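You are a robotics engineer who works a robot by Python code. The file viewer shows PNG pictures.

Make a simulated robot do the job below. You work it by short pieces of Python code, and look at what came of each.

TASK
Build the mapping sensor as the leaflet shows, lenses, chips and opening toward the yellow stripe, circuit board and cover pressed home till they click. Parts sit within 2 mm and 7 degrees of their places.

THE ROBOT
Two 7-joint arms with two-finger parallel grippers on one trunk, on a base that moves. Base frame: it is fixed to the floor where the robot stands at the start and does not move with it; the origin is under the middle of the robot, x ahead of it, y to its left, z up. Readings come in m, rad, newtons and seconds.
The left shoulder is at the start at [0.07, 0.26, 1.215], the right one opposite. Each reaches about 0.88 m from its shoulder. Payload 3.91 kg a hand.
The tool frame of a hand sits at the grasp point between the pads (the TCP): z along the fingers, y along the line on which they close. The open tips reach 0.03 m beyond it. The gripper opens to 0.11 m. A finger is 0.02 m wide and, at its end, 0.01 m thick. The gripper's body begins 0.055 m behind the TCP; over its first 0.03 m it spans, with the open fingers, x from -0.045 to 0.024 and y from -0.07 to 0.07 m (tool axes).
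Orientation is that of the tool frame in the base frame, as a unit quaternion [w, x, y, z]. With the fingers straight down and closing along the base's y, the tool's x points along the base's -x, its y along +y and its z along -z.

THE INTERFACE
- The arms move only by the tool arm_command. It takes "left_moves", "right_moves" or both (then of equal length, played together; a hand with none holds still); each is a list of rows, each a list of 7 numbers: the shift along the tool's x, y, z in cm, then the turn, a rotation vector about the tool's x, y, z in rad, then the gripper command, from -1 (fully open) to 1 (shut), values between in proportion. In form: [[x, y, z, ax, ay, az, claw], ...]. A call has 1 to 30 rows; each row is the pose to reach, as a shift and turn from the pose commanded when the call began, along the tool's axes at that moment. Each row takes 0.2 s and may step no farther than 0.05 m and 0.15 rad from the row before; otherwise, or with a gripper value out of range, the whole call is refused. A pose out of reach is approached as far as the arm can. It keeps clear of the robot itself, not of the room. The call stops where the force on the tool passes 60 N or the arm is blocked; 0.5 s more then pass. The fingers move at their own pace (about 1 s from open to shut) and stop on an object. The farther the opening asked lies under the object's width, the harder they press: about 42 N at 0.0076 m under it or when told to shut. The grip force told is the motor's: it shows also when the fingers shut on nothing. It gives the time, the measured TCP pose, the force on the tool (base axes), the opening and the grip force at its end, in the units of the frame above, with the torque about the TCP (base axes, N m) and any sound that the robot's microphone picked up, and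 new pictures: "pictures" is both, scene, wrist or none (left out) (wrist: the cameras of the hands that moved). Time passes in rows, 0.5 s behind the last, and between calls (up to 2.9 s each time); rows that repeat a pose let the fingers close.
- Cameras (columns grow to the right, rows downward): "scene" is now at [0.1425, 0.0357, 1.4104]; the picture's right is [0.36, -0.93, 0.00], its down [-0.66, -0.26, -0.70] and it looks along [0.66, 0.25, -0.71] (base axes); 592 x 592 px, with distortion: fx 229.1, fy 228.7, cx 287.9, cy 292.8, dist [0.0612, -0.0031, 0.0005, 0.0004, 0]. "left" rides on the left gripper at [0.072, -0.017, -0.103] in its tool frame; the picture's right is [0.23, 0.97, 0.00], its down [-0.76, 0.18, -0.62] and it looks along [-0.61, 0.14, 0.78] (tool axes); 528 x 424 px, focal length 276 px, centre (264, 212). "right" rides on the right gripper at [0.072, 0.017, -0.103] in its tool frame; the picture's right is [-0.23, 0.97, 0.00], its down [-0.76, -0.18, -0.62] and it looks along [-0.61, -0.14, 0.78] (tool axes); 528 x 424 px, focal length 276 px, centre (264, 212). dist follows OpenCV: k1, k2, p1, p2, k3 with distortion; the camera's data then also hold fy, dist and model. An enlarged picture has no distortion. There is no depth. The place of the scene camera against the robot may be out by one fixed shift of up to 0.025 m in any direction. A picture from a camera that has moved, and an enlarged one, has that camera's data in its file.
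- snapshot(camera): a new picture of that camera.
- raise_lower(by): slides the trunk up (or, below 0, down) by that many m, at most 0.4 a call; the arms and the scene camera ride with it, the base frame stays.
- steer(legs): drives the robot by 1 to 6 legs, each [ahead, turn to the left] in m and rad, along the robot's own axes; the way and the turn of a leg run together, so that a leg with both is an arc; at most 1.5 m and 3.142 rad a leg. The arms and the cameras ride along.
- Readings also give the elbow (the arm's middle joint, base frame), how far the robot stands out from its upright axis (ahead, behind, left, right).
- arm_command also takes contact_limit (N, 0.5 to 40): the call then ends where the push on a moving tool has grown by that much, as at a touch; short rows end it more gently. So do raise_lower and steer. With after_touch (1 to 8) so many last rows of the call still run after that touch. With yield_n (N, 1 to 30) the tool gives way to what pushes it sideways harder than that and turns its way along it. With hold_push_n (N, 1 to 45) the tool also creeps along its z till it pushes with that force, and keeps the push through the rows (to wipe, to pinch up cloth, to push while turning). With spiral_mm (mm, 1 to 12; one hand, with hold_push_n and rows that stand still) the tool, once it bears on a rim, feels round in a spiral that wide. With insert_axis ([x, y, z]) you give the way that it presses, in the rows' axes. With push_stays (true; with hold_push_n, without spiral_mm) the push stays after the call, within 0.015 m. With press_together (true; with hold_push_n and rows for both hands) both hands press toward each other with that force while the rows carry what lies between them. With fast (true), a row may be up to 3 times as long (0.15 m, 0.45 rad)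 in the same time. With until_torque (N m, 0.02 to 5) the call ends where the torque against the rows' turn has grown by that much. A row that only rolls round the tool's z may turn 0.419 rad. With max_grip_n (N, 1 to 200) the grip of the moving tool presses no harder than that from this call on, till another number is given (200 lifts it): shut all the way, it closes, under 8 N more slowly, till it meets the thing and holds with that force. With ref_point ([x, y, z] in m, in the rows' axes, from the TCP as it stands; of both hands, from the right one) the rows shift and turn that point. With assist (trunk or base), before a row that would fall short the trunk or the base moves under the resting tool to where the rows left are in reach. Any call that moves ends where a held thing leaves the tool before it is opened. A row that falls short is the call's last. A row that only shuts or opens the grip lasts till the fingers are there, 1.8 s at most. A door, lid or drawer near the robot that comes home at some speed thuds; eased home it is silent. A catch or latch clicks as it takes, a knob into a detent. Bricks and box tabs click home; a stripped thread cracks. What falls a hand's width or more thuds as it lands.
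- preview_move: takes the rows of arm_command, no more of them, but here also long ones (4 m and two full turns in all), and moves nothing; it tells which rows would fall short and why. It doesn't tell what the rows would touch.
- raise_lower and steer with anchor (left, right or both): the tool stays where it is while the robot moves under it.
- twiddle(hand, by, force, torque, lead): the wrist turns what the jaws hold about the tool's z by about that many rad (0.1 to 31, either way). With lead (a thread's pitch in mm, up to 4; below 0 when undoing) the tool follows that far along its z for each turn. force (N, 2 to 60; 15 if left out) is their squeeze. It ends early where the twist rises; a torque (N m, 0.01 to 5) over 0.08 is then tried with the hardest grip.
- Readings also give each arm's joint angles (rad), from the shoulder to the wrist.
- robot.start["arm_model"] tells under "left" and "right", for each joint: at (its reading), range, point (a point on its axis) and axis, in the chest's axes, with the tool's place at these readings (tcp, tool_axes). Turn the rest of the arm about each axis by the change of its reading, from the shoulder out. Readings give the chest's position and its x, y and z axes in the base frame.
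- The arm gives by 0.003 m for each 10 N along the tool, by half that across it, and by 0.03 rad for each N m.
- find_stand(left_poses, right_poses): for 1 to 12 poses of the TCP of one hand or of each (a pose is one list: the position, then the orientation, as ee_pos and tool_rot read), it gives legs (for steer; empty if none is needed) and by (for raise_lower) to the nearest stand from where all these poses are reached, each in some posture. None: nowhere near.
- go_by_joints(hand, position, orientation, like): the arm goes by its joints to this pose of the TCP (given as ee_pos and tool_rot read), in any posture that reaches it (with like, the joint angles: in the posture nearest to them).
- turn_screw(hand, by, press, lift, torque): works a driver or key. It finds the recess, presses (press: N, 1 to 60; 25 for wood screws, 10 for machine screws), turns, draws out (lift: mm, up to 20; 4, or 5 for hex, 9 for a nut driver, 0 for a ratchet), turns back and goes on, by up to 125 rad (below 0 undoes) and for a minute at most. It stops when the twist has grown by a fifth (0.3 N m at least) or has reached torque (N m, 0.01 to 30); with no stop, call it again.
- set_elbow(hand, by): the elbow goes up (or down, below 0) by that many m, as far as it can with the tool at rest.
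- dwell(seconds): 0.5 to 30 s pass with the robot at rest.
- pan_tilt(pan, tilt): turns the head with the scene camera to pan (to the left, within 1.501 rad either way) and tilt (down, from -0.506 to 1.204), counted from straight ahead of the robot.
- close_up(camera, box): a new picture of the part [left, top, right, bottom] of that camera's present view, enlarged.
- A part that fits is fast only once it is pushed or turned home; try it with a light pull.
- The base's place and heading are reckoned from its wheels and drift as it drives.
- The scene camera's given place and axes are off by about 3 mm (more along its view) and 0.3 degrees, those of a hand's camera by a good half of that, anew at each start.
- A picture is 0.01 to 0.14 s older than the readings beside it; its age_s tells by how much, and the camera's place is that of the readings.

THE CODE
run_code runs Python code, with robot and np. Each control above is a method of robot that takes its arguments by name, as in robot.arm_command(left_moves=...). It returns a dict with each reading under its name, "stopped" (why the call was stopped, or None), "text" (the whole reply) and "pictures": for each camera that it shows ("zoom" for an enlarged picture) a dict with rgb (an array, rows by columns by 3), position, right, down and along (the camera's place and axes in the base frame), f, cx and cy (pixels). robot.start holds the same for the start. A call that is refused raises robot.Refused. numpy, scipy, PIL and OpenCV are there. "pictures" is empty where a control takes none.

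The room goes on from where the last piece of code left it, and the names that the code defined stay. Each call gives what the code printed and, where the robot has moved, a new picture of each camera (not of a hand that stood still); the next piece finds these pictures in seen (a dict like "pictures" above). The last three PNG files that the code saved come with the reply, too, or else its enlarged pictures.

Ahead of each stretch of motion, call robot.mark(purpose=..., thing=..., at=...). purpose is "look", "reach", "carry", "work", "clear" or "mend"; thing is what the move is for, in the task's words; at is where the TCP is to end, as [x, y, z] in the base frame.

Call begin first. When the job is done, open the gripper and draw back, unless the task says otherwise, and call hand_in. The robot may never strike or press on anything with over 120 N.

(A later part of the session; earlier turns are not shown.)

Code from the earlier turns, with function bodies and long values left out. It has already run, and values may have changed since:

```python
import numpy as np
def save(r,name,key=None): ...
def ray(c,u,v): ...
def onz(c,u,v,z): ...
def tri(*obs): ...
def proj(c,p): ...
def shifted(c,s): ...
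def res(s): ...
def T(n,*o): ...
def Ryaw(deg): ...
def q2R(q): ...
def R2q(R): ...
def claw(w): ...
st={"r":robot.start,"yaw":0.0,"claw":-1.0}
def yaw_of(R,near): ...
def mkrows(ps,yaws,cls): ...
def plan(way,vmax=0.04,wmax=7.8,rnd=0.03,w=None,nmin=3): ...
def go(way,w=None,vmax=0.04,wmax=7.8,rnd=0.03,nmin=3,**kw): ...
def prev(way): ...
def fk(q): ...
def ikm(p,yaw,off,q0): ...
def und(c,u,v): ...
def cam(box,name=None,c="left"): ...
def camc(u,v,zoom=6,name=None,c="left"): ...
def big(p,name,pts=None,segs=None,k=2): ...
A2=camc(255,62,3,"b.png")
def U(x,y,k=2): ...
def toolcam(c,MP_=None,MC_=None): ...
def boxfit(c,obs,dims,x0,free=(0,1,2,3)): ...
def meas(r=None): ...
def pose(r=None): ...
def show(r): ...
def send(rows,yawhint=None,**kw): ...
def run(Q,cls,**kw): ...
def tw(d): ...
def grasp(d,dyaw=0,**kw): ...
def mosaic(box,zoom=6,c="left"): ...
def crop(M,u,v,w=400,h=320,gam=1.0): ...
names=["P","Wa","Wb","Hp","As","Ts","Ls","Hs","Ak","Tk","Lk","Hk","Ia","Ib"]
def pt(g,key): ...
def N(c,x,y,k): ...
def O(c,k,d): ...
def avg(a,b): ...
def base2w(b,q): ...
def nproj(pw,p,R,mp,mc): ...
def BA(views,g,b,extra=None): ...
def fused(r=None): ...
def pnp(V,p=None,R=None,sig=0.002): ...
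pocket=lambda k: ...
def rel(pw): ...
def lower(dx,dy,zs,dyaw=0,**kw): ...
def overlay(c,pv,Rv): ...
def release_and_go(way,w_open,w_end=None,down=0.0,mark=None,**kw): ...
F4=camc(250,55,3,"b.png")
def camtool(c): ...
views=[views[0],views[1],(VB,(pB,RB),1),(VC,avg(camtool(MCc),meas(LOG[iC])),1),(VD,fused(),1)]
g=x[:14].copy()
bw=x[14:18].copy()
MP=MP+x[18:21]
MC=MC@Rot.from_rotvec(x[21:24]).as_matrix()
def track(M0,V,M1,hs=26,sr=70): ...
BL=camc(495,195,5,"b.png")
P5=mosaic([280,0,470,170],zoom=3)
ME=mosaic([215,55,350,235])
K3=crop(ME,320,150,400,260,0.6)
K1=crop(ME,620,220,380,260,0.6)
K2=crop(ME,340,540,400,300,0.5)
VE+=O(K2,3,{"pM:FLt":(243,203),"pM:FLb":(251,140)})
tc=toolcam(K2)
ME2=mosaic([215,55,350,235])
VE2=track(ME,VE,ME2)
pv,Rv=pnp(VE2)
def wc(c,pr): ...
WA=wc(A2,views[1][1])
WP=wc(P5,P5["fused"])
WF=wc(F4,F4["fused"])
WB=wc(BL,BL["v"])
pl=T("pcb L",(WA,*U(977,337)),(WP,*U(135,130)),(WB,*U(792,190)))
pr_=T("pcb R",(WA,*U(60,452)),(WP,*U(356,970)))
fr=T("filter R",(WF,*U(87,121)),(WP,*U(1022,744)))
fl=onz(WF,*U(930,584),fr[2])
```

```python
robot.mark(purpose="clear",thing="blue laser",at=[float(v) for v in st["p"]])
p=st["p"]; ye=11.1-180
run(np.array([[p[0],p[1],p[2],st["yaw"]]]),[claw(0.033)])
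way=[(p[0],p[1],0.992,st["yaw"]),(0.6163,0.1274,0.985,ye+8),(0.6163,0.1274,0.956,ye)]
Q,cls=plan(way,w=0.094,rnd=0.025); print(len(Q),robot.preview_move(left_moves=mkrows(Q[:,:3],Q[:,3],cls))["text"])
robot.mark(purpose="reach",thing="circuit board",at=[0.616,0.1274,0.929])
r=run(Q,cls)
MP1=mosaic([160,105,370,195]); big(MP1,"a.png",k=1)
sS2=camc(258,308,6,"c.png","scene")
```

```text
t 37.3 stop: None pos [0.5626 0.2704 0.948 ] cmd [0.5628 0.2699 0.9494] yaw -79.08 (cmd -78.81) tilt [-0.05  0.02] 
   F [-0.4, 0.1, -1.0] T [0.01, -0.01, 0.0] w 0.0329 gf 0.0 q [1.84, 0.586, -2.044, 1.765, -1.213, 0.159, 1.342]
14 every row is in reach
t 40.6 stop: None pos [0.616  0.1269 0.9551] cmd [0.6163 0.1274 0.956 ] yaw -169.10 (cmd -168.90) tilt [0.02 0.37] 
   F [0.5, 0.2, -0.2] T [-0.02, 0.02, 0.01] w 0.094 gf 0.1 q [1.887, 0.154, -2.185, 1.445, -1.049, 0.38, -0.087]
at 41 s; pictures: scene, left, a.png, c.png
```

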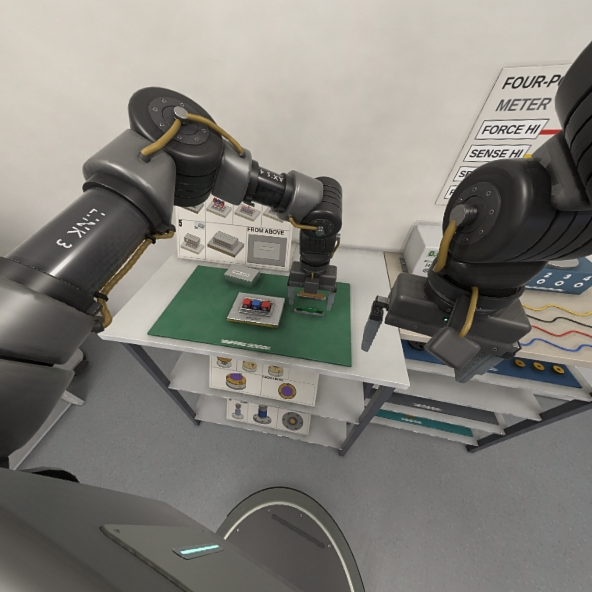

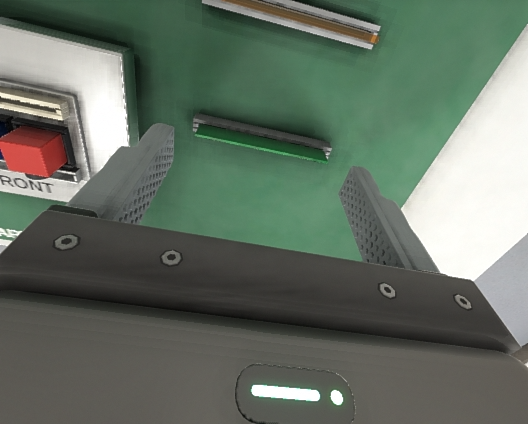

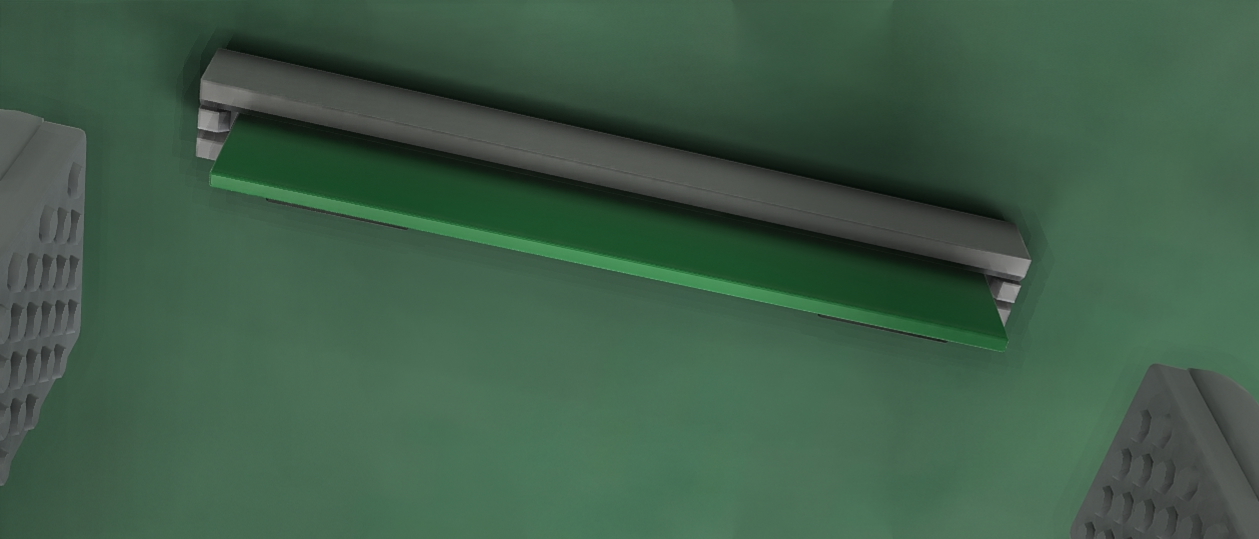

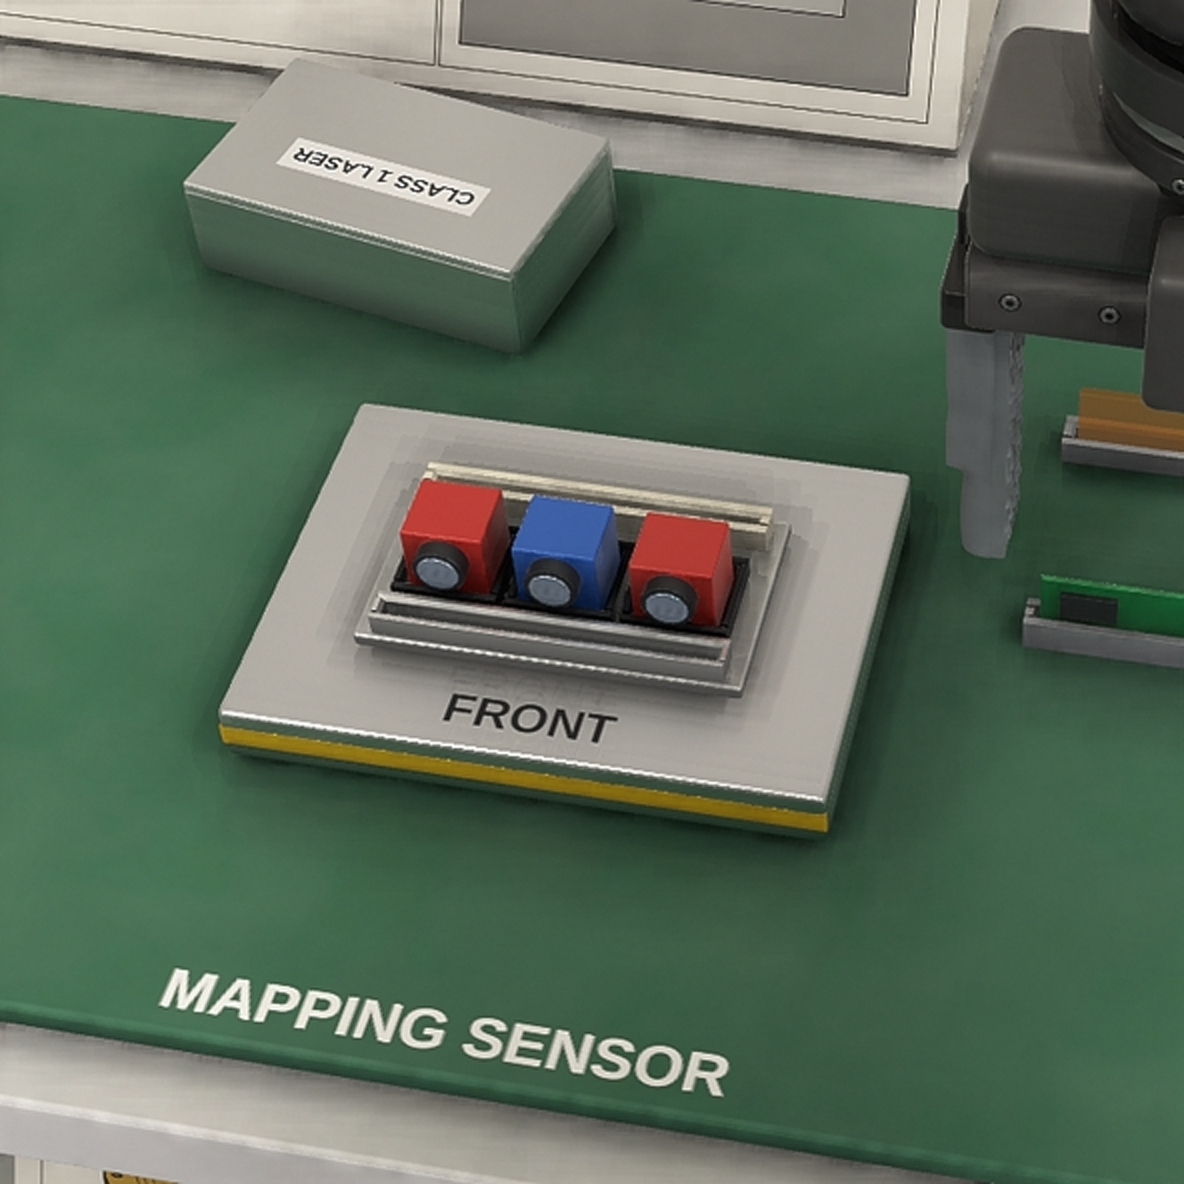

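```python
tc=toolcam(MP1)
for z in (0.045,0.046,0.047,0.048):
    a=(onz(tc,210,174,z)+onz(tc,209,186,z))/2; b=(onz(tc,1008,340,z)+onz(tc,1004,352,z))/2; print(z,a,b,np.linalg.norm(a-b),(a+b)/2,np.degrees(np.arctan2(-(b-a)[0],(b-a)[1])),onz(tc,210,174,z)-onz(tc,209,186,z))
fP=fused(); W1=wc(MP1,fP)
pl=T("pcb L",(WA,*U(977,337)),(WP,*U(135,130)),(WB,*U(792,190)),(W1,209.5,180)); pr_=T("pcb R",(WA,*U(60,452)),(WP,*U(356,970)),(W1,1006,346))
print(fP[1].T@(pl-fP[0]),fP[1].T@(pr_-fP[0]))
for z in (0.03,):
    print("tips",onz(tc,86,129,z),onz(tc,1153,363,z),onz(tc,80,335,z))
FP1=camc(290,30,2.6,"b.png"); FP1["fused"]=fP
```

```text
0.045 [ 0.0012 -0.0395  0.045 ] [0.0017 0.0394 0.045 ] 0.07888677820666924 [ 0.0015 -0.      0.045 ] -0.36158457987677645 [0.0012 0.     0.    ]
0.046 [ 0.0008 -0.0396  0.046 ] [0.0013 0.0398 0.046 ] 0.07941983949893269 [0.001  0.0001 0.046 ] -0.3615845798767788 [0.0012 0.     0.    ]
0.047 [ 0.0003 -0.0398  0.047 ] [0.0008 0.0401 0.047 ] 0.07995290079119617 [0.0006 0.0002 0.047 ] -0.361584579876786 [0.0012 0.     0.    ]
0.048 [-0.0002 -0.04    0.048 ] [0.0003 0.0405 0.048 ] 0.08048596208345966 [0.0001 0.0003 0.048 ] -0.3615845798767832 [0.0012 0.     0.    ]
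pcb L [0.6081 0.1663 0.9083] [0.7 0.5 0.3 0.5]
pcb R [0.6236 0.0875 0.907 ] [0.7 0.4 0.4]
[-0.     -0.0401  0.0469] [0.0003 0.0401 0.048 ]
tips [ 0.0104 -0.0473  0.03  ] [0.0101 0.0474 0.03  ] [-0.009  -0.0473  0.03  ]
at 41 s; pictures: b.png
```

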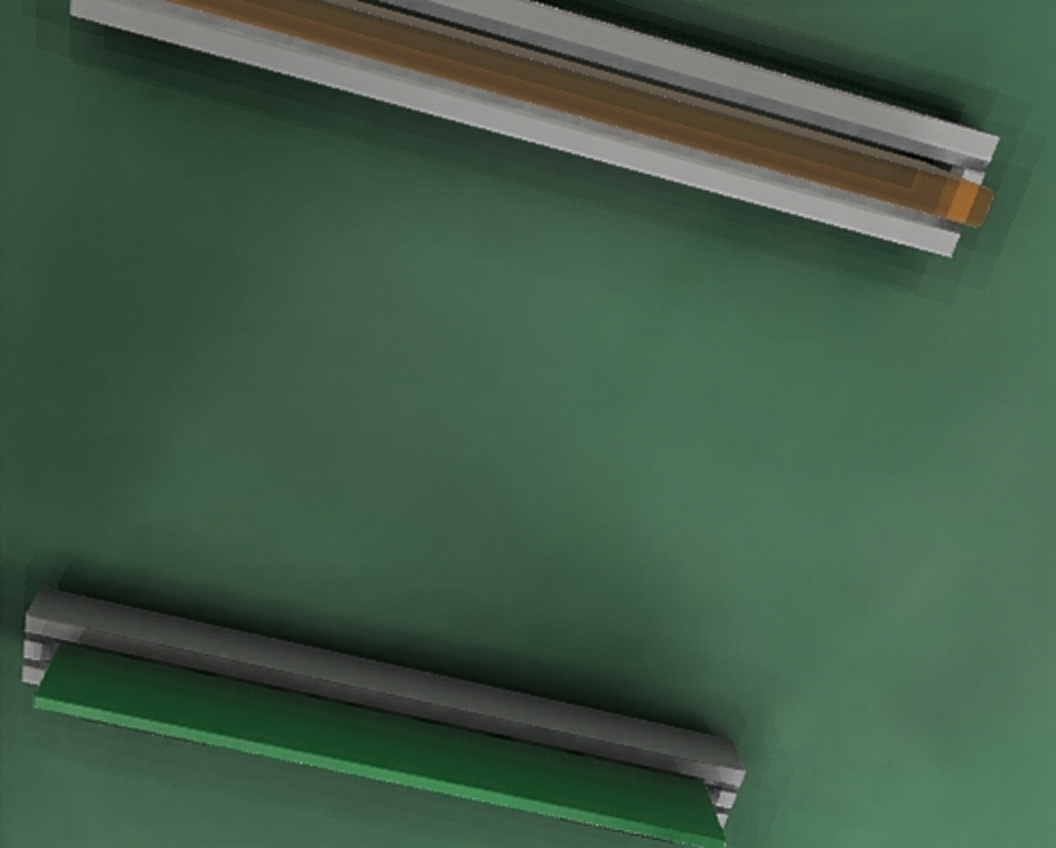

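```python
d=[0.0005,0.0002,0.0272]
r=grasp(d,0.36,max_grip_n=35)
MP2=mosaic([165,105,365,205]); big(MP2,"a.png",k=1)
```

```text
t 42.5 stop: None pos [0.6161 0.1272 0.928 ] cmd [0.6168 0.1273 0.9288] yaw -168.94 (cmd -168.54) tilt [0.07 0.28] 
   F [0.9, -0.5, -0.1] T [0.01, -0.03, -0.02] w 0.079 gf 33.1 q [1.834, 0.15, -2.194, 1.426, -1.026, 0.342, -0.093]
at 43 s; pictures: scene, left, a.png
```

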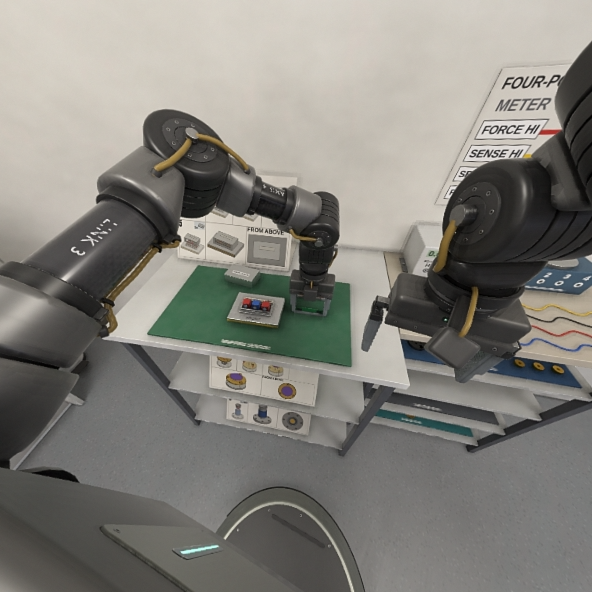

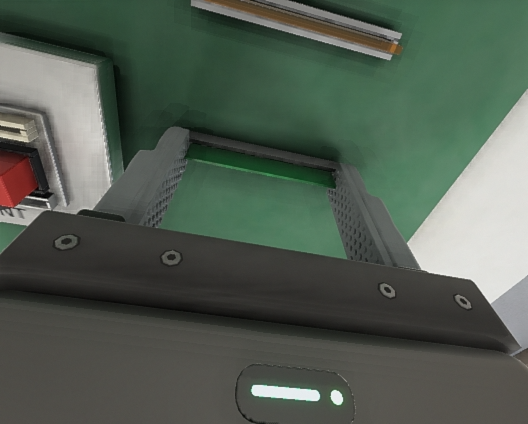

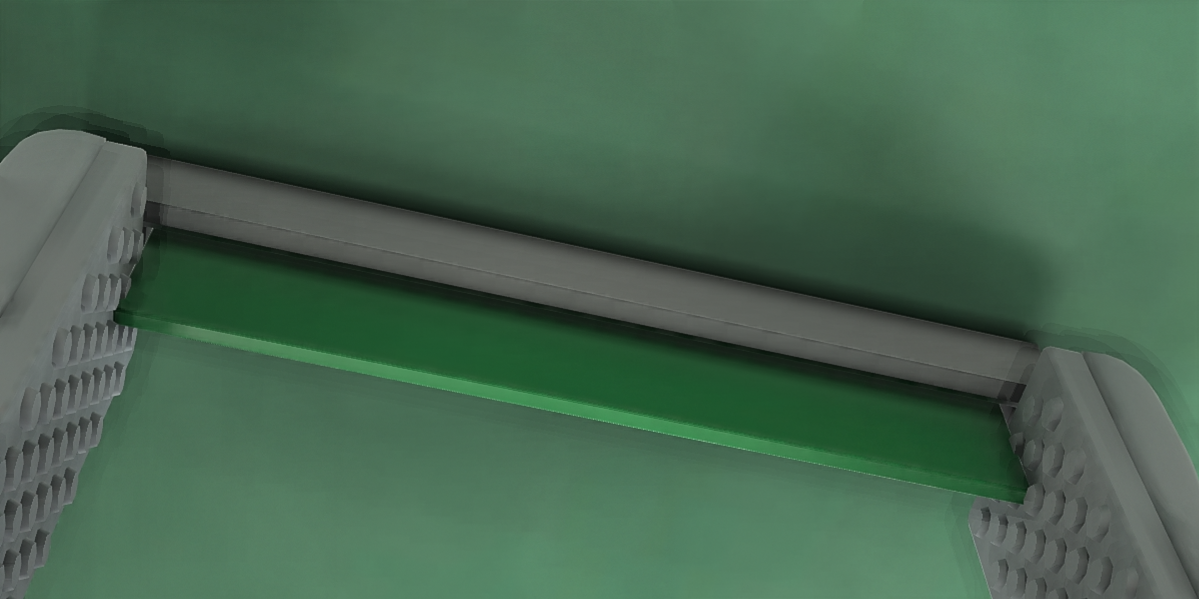

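```python
G=dict(zip(names,g)); sock=base2w(bw,np.array([G["Ak"],0,0])); slot=base2w(bw,np.array([G["As"],0,0])); print(sock,slot)
ye=np.degrees(bw[3])-180+0.25
t=sock+[0.0007,-0.0004,0]; p=st["p"]; y=st["yaw"]
way=[(p[0],p[1],0.992,y),(t[0],t[1],0.992,ye),(t[0],t[1],0.9615,ye)]
robot.mark(purpose="carry",thing="circuit board",at=[float(t[0]),float(t[1]),0.950])
r=go(way,rnd=0.02,vmax=0.028)
MF=mosaic([170,105,365,215]); big(MF,"d.png",k=1)
sS2=camc(275,308,6,"c.png","scene")
```

```text
[0.5866 0.2746 0.9089] [0.5459 0.2666 0.9089]
t 45.0 stop: None pos [0.5878 0.2758 0.9612] cmd [0.5873 0.2742 0.9615] yaw -168.96 (cmd -168.56) tilt [-0.02  0.34] 
   F [-0.1, -0.1, -0.7] T [0.0, -0.03, 0.02] w 0.079 gf 33.0 q [1.929, 0.524, -2.187, 1.667, -1.115, 0.271, -0.271]
at 45 s; pictures: scene, left, d.png, c.png
```

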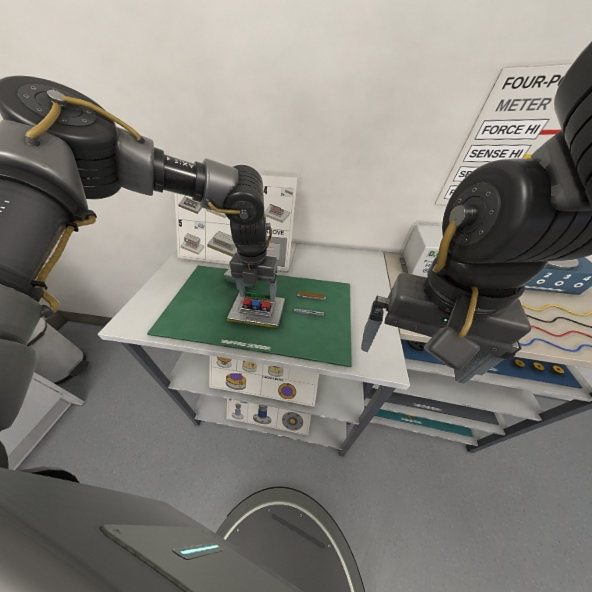

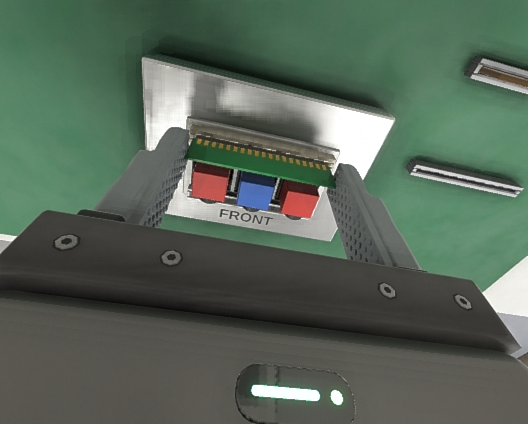

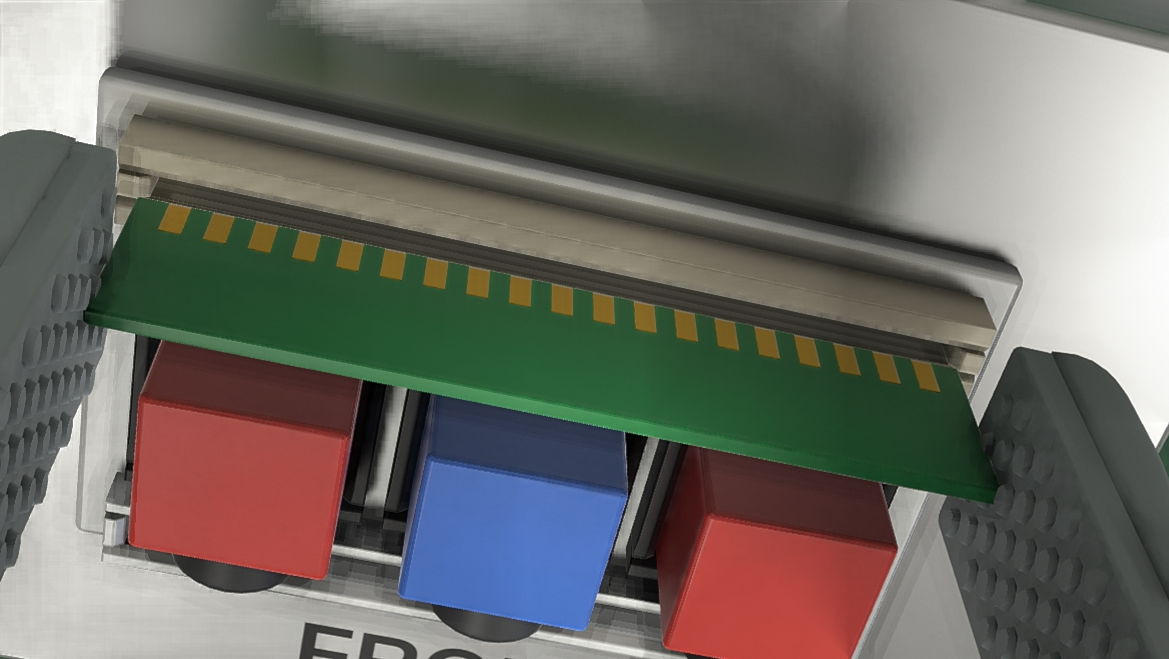

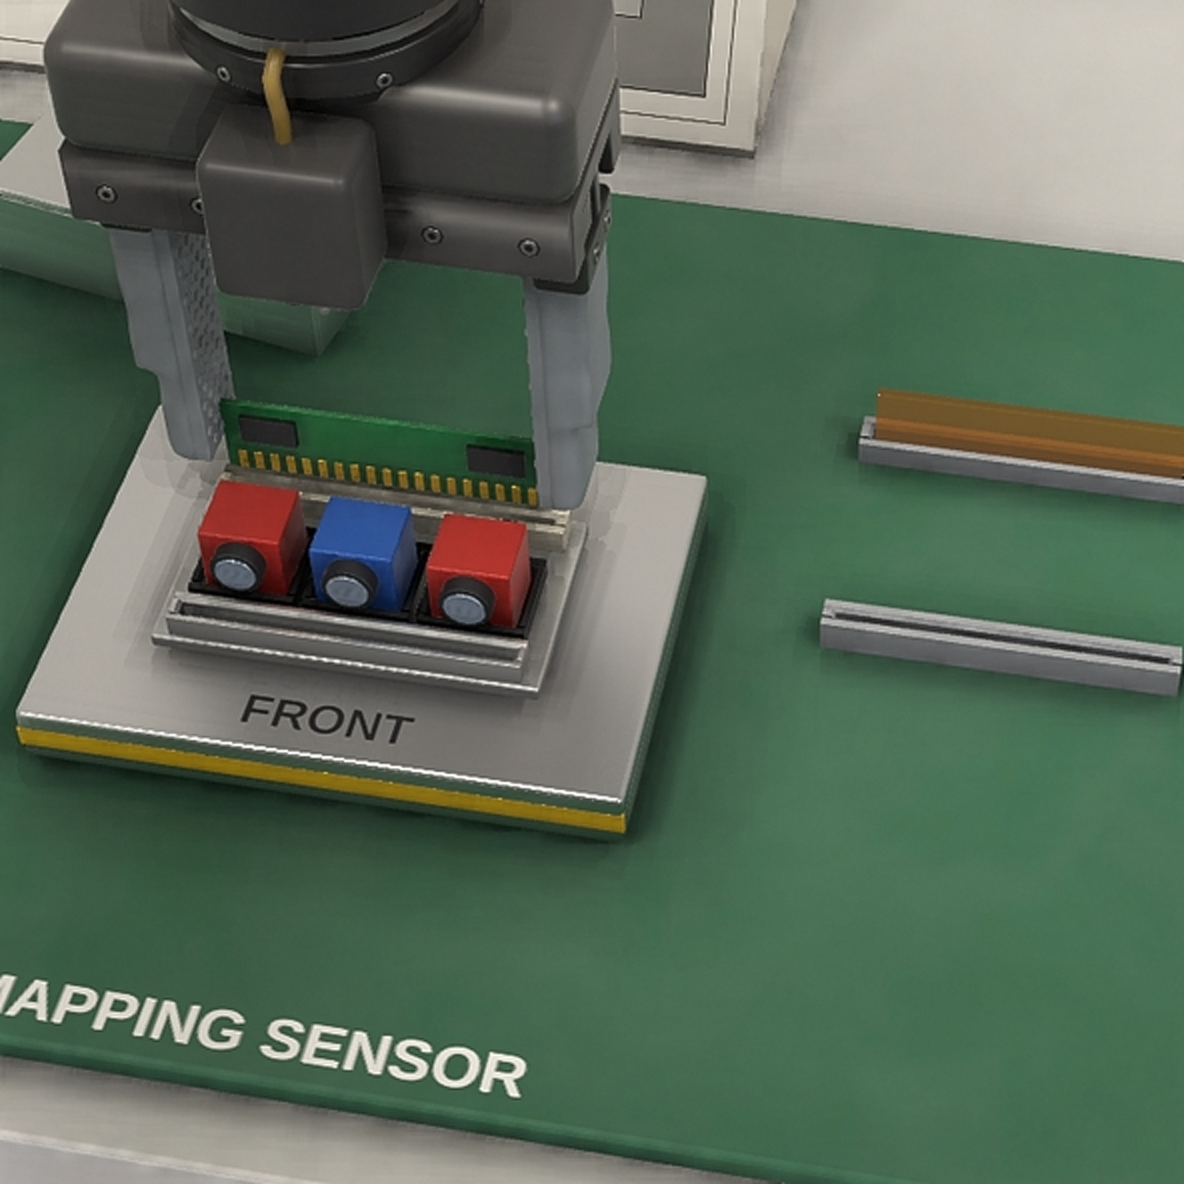

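```python
K3=crop(MF,170,210,300,300,0.6); big(K3,"a.png",k=3)
K1=crop(MF,930,380,300,300,0.6); big(K1,"b.png",k=3)
K2=crop(MF,170,500,300,200,0.6); big(K2,"c.png",k=3)
```

```text
at 45 s; pictures: a.png, b.png, c.png
```

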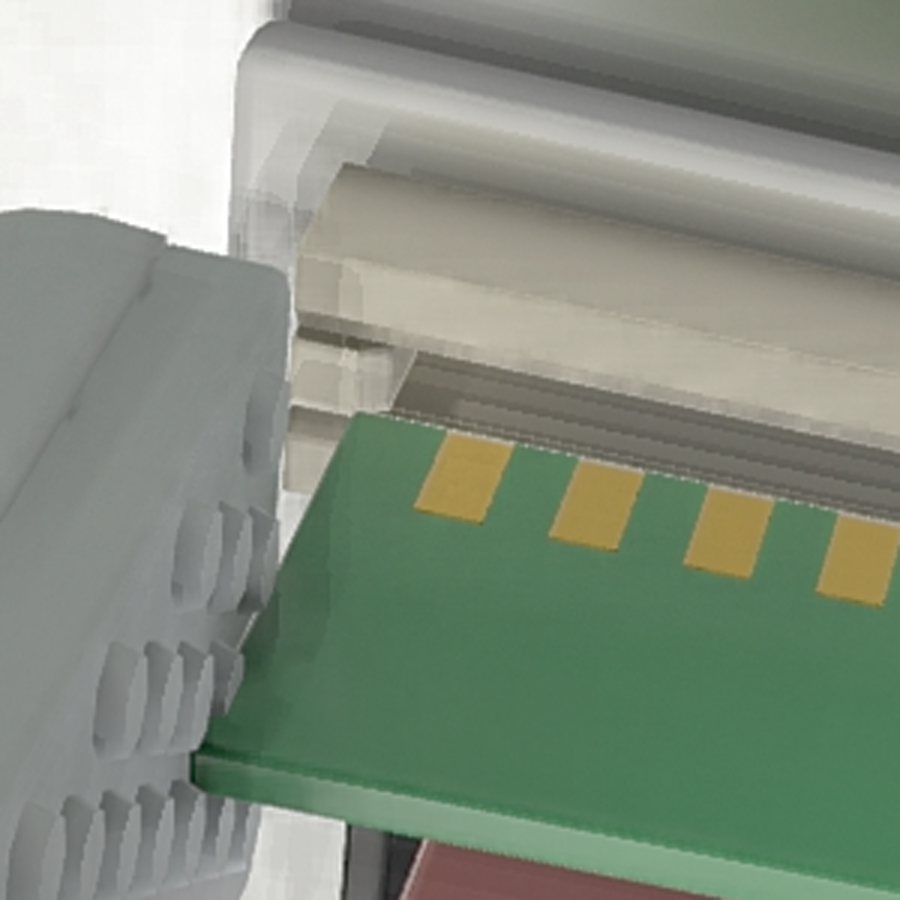

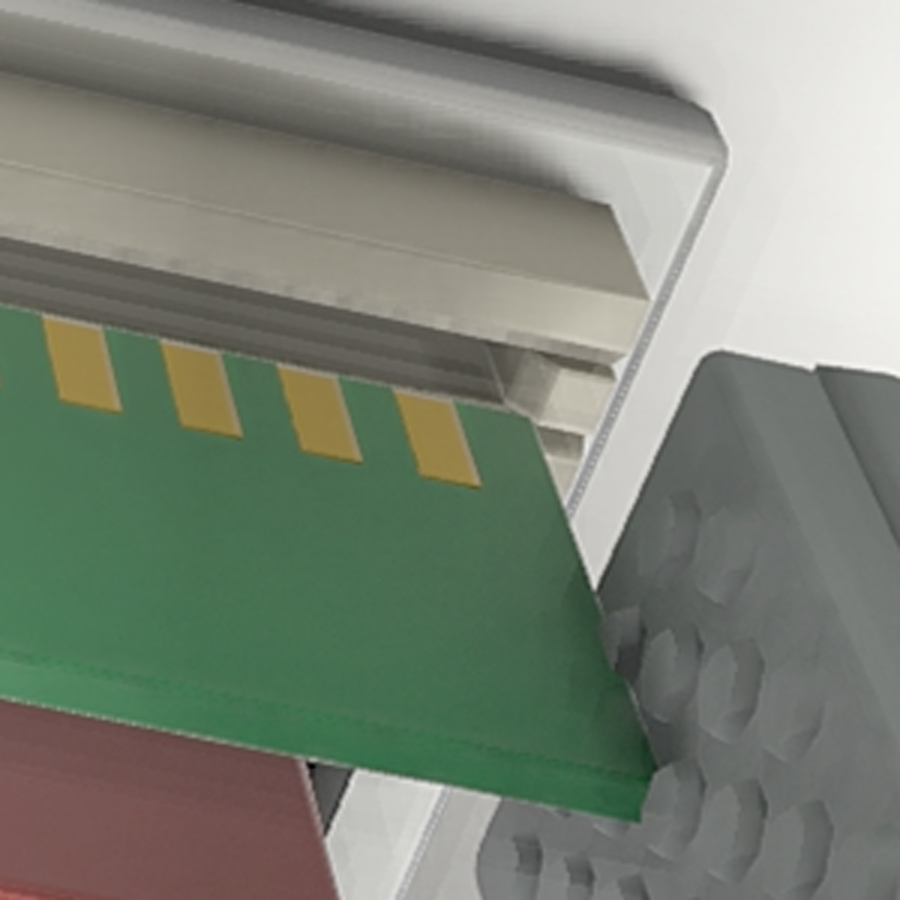

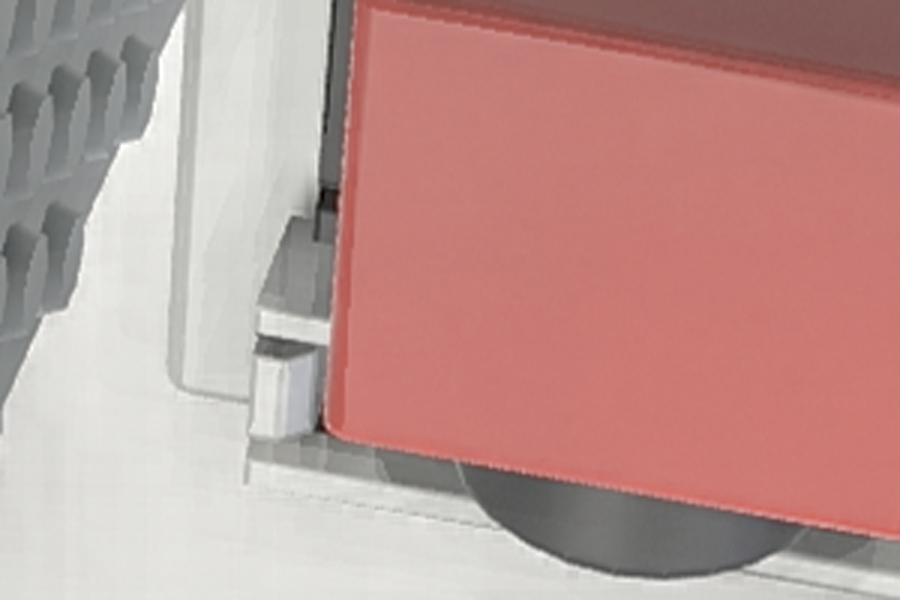

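```python
VF=O(K3,3,{"sock:BLb":(343,163),"sock:BLt":(298,248),"sock:FLt":(284,490)})+O(K1,3,{"sock:BRb":(611,205),"sock:BRt":(649,299)})+O(K2,3,{"slot:BLb":(292,214),"slot:BLt":(256,307),"slot:FLt":(245,485)})
pv,Rv=pnp(VF); print("socket floor in tool",rel(sock),"yaw",yaw_of(Rv,-169)+180-np.degrees(bw[3]),Rv[:,2])
for nm,A_,B_,zs in (("bottom",(355,411),(531,417),(0.039,0.040,0.041,0.042)),("top back",(192,751),(656,779),(0.019,0.020,0.021)),("top front",(192,786),(640,822),(0.019,0.020,0.021))):
    for z in zs:
        a=onz(toolcam(K3),*U(*A_,3),z); b=onz(toolcam(K1),*U(*B_,3),z); print(nm,z,a,b,"%.4f"%np.linalg.norm(a-b),(a+b)/2,"%.2f"%np.degrees(np.arctan2(-(b-a)[0],(b-a)[1])))
```

```text
pnp d [-0.94 -0.54  0.42 -0.17  0.24 -1.28] res [ 0.1  0.3  0.  -0.2 -0.3 -0.3 -0.4 -0.2  0.4  0.3 -0.1  1.   0.3 -0.2  0.  -0.2]
socket floor in tool [0.     0.0007 0.0528] yaw -0.2202363668685141 [-0.0063 -0.0005 -1.    ]
bottom 0.039 [ 0.0022 -0.0394  0.039 ] [0.0025 0.039  0.039 ] 0.0785 [ 0.0023 -0.0002  0.039 ] -0.16
bottom 0.04 [ 0.0018 -0.0396  0.04  ] [0.002  0.0394 0.04  ] 0.0790 [ 0.0019 -0.0001  0.04  ] -0.16
bottom 0.041 [ 0.0013 -0.0398  0.041 ] [0.0015 0.0398 0.041 ] 0.0796 [0.0014 0.     0.041 ] -0.16
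bottom 0.042 [ 0.0008 -0.0399  0.042 ] [0.001  0.0402 0.042 ] 0.0801 [0.0009 0.0001 0.042 ] -0.16
top back 0.019 [ 0.0011 -0.0397  0.019 ] [0.0016 0.0393 0.019 ] 0.0790 [ 0.0014 -0.0002  0.019 ] -0.40
top back 0.02 [ 0.0005 -0.0399  0.02  ] [0.0011 0.0397 0.02  ] 0.0797 [ 0.0008 -0.0001  0.02  ] -0.40
top back 0.021 [-0.     -0.0401  0.021 ] [0.0005 0.0402 0.021 ] 0.0803 [0.0002 0.     0.021 ] -0.40
top front 0.019 [ 0.     -0.0397  0.019 ] [0.0001 0.0394 0.019 ] 0.0791 [ 0.0001 -0.0001  0.019 ] -0.07
top front 0.02 [-0.0005 -0.0399  0.02  ] [-0.0004  0.0399  0.02  ] 0.0797 [-0.0005 -0.      0.02  ] -0.07
top front 0.021 [-0.0011 -0.0401  0.021 ] [-0.001   0.0403  0.021 ] 0.0804 [-0.0011  0.0001  0.021 ] -0.07
at 45 s; pictures: none, as the robot has not moved
```

```python
r=lower(0.0,0.0002,[1,2.2,3.3],contact_limit=5)
MF2=mosaic([170,105,365,215]); VF2=track(MF,VF,MF2,hs=20); print([o[0] for o in VF2])
pv,Rv=pnp(VF2); print("socket floor in tool",rel(sock),"yaw",yaw_of(Rv,-169)+180-np.degrees(bw[3]))
K3=crop(MF2,170,210,300,300,0.6); big(K3,"a.png",k=3,segs=overlay(K3,pv,Rv))
K1=crop(MF2,930,380,300,300,0.6); big(K1,"b.png",k=3,segs=overlay(K1,pv,Rv))
```

```text
t 45.9 stop: None pos [0.5872 0.2734 0.9591] cmd [0.5874 0.274  0.9582] yaw -168.96 (cmd -168.56) tilt [0.07 0.26] 
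   F [-0.4, 0.8, 0.0] T [0.0, 0.0, 0.0] w 0.079 gf 33.0 q [1.923, 0.52, -2.187, 1.667, -1.114, 0.265, -0.267]
['sock:BLb', 'sock:FLt', 'sock:BRb', 'sock:BRt', 'slot:BLb', 'slot:BLt', 'slot:FLt']
pnp d [-0.76  0.33 -0.16 -0.64  0.48 -0.88] res [  0.6   0.2 -20.5  -1.4  -0.5  -0.    0.3   0.2   0.6   0.5   0.1  -0.2  -0.    0.2]
socket floor in tool [ 0.0006 -0.0008  0.0501] yaw -0.2037041443870269
at 46 s; pictures: scene, a.png, b.png
```

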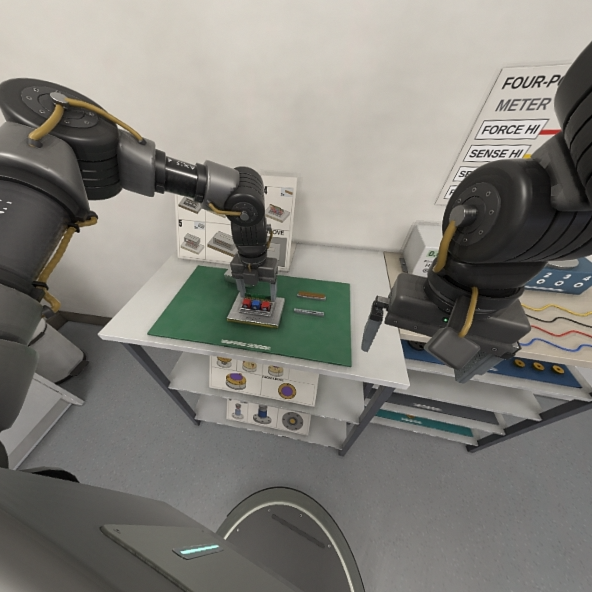

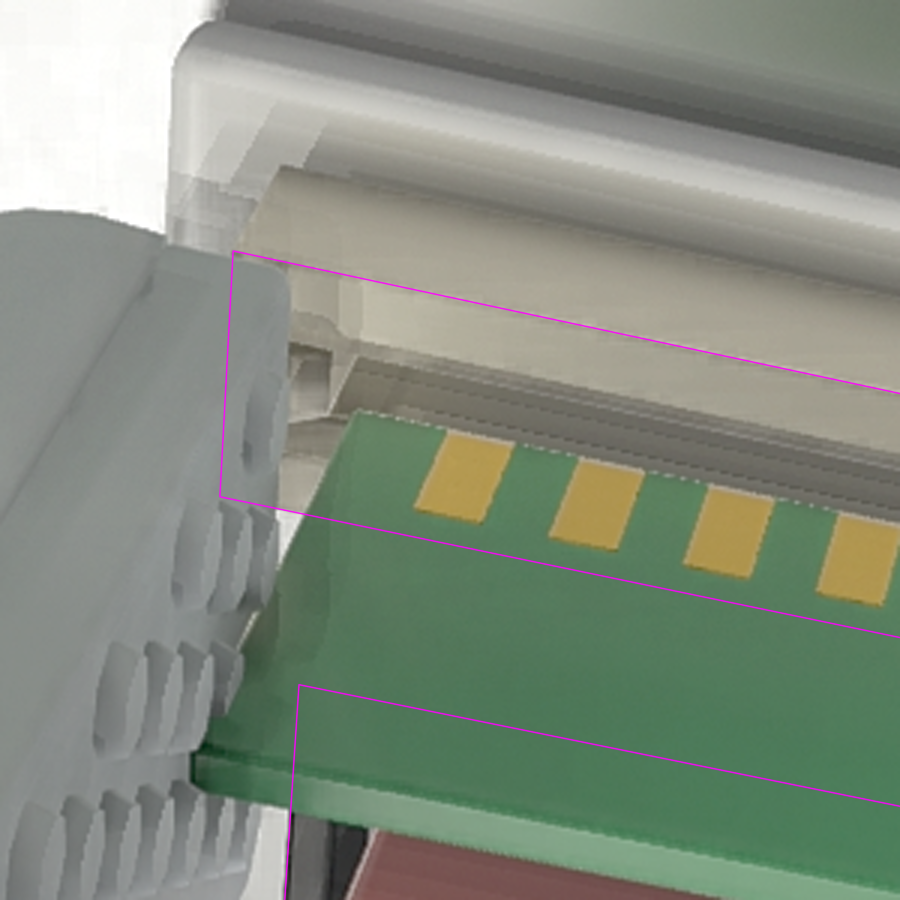

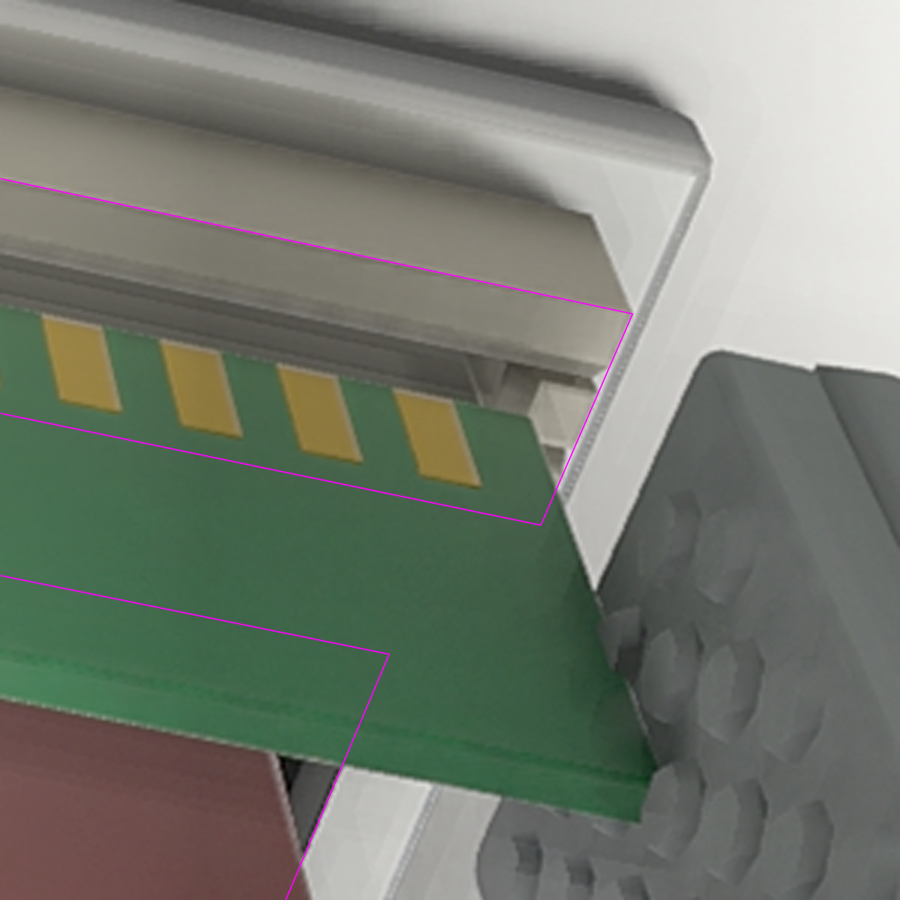

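```python
r=lower(0.0001,-0.0007,[0.4,1.4,2.6,3.8,5,6.2,7.4,8.6],contact_limit=7)
MF3=mosaic([170,105,365,215]); VF3=track(MF2,[o for o in VF2 if o[0]!="sock:FLt"],MF3,hs=20); print([o[0] for o in VF3])
pv,Rv=pnp(VF3); print("socket floor in tool",rel(sock),"yaw",yaw_of(Rv,-169)+180-np.degrees(bw[3]))
big(MF3,"a.png",k=1)
```

```text
t 47.8 stop: None pos [0.5872 0.2747 0.9507] cmd [0.5873 0.2748 0.9496] yaw -169.01 (cmd -168.56) tilt [-0.04  0.36] 
   F [-1.6, -0.1, 1.5] T [0.01, 0.08, 0.01] w 0.079 gf 32.9 q [1.906, 0.52, -2.19, 1.66, -1.105, 0.255, -0.272]
    ['heard: snap']
['sock:BLb', 'sock:BRb', 'sock:BRt', 'slot:BLb', 'slot:BLt', 'slot:FLt']
pnp d [ -7.07  -1.45  -5.9   -0.52  -2.32 -36.89] res [ 0.  31.6  5.9 -8.8 -0.7 59.8 -0.  -4.3 -1.8 -2.9  0.6  0.9]
socket floor in tool [ 0.0068 -0.0004  0.0359] yaw -2.310920288740542
at 48 s; pictures: scene, left, a.png
```

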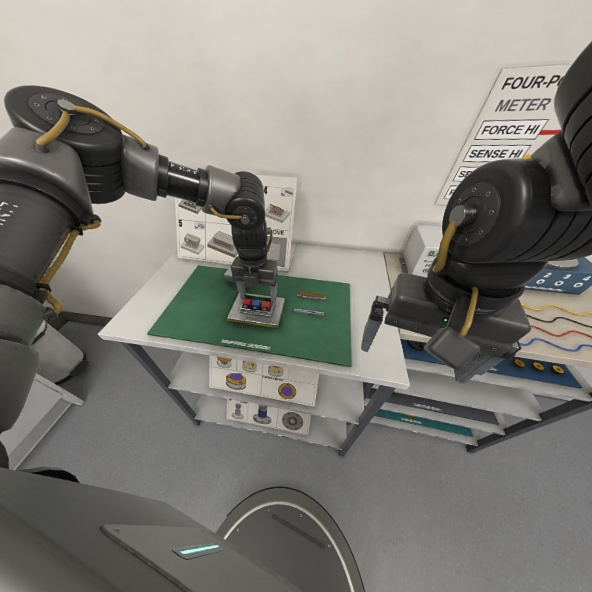

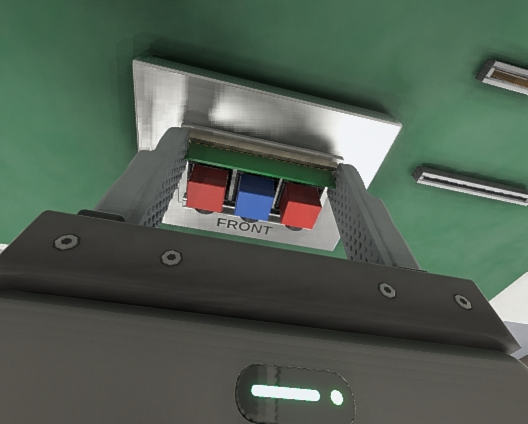

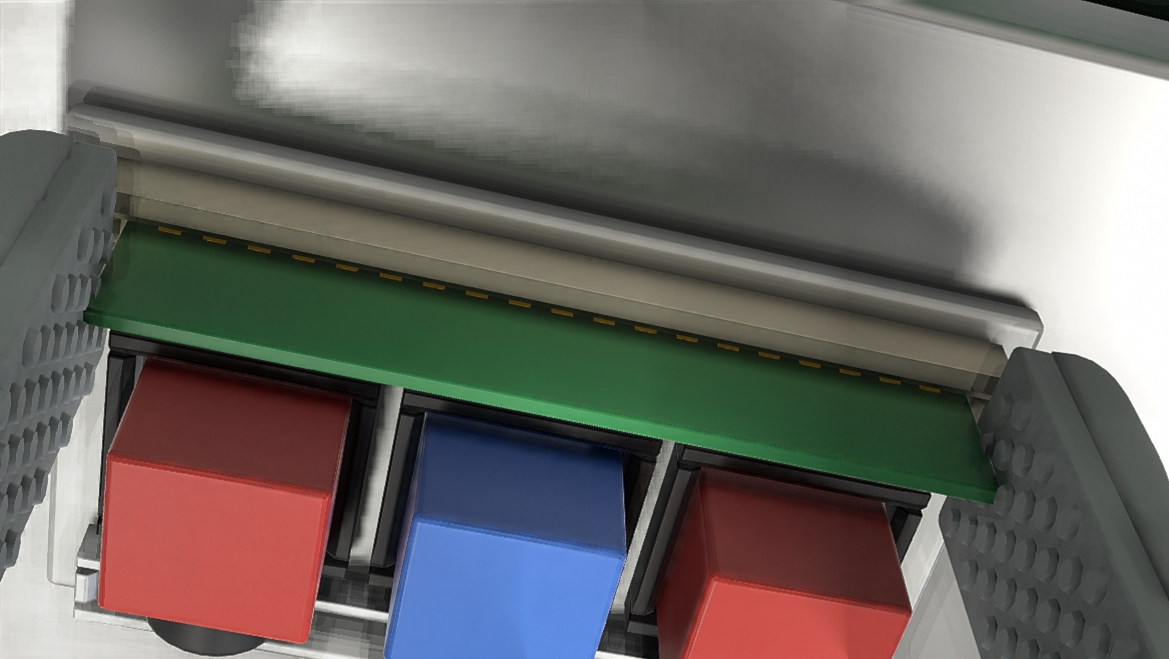

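```python
robot.mark(purpose="work",thing="circuit board",at=[float(v) for v in st["p"]])
c=st["claw"]
r=send([[0,0,z/10,0,0,0,c] for z in (1,2,3,3,3)])
r=send([[0,0,z/10,0,0,0,c] for z in (-2,-3.8,-4.8,-4.8,-4.8)])
MF4=mosaic([170,105,365,215]); big(MF4,"a.png",k=1)
```

```text
t 48.9 stop: None pos [0.5872 0.2746 0.9507] cmd [0.5873 0.2748 0.9466] yaw -169.00 (cmd -168.56) tilt [-0.02  0.33] 
   F [-0.7, 0.6, 6.4] T [0.05, 0.1, -0.01] w 0.079 gf 33.5 q [1.904, 0.52, -2.189, 1.658, -1.105, 0.253, -0.272]
t 50.0 stop: None pos [0.5872 0.2747 0.9507] cmd [0.5873 0.2748 0.9514] yaw -169.00 (cmd -168.56) tilt [0.03 0.27] 
   F [2.7, 1.2, -1.8] T [0.02, -0.03, 0.0] w 0.079 gf 33.3 q [1.906, 0.522, -2.187, 1.665, -1.107, 0.251, -0.269]
at 50 s; pictures: scene, a.png
```

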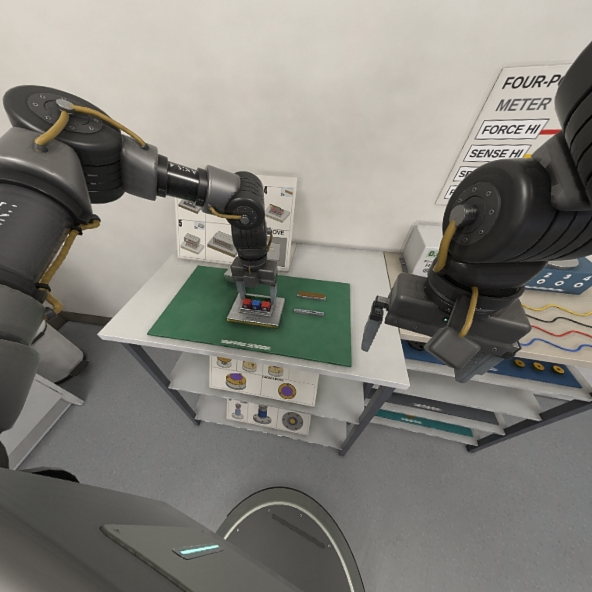

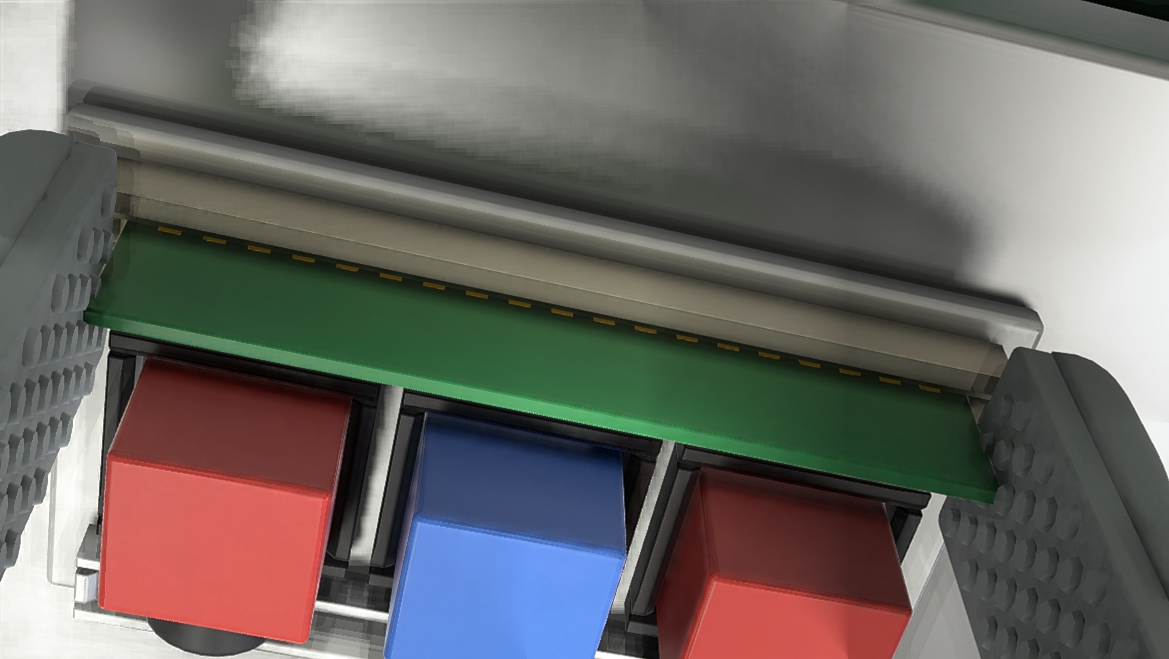

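```python
WQ=wc(FP1,FP1["fused"])
fr=T("filter R",(WF,*U(87,121)),(WP,*U(1022,744)),(WQ,*U(987,209))); fl=onz(WF,*U(930,584),fr[2]); fc=(fl+fr)/2; print(fl,np.linalg.norm(fl-fr),fc)
robot.mark(purpose="clear",thing="circuit board",at=[float(v) for v in st["p"]])
p=st["p"]; ye=11.1-180+0.35
run(np.array([[p[0],p[1],p[2]-0.0008,st["yaw"]]]),[claw(0.093)])
way=[(p[0],p[1],0.99,st["yaw"]),(fc[0]+0.0007,fc[1],0.99,ye),(fc[0]+0.0007,fc[1],0.959,ye)]
Q,cls=plan(way,rnd=0.025); print(len(Q),robot.preview_move(left_moves=mkrows(Q[:,:3],Q[:,3],cls))["text"])
robot.mark(purpose="reach",thing="filter",at=[float(fc[0]),float(fc[1]),0.930])
r=run(Q,cls)
MG1=mosaic([160,105,370,195]); big(MG1,"a.png",k=1)
sS2=camc(258,308,6,"c.png","scene")
```

```text
filter R [0.6873 0.1015 0.9095] [0.9 0.5 0.8]
[0.6714 0.1795 0.9095] 0.07957209876139458 [0.6794 0.1405 0.9095]
t 50.6 stop: None pos [0.5871 0.2746 0.9508] cmd [0.5873 0.2748 0.9506] yaw -169.01 (cmd -168.56) tilt [-0.03  0.33] 
   F [0.3, 0.1, -0.1] T [-0.01, 0.01, 0.01] w 0.0927 gf 0.1 q [1.904, 0.52, -2.187, 1.662, -1.107, 0.251, -0.271]
8 every row is in reach
t 52.7 stop: None pos [0.679  0.1403 0.9595] cmd [0.6801 0.1405 0.959 ] yaw -168.98 (cmd -168.55) tilt [0.04 0.34] 
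   F [0.4, 0.4, -0.6] T [0.01, -0.04, 0.01] w 0.0927 gf 0.1 q [1.806, 0.065, -2.192, 1.038, -1.154, 0.506, -0.374]
at 53 s; pictures: scene, left, a.png, c.png
```

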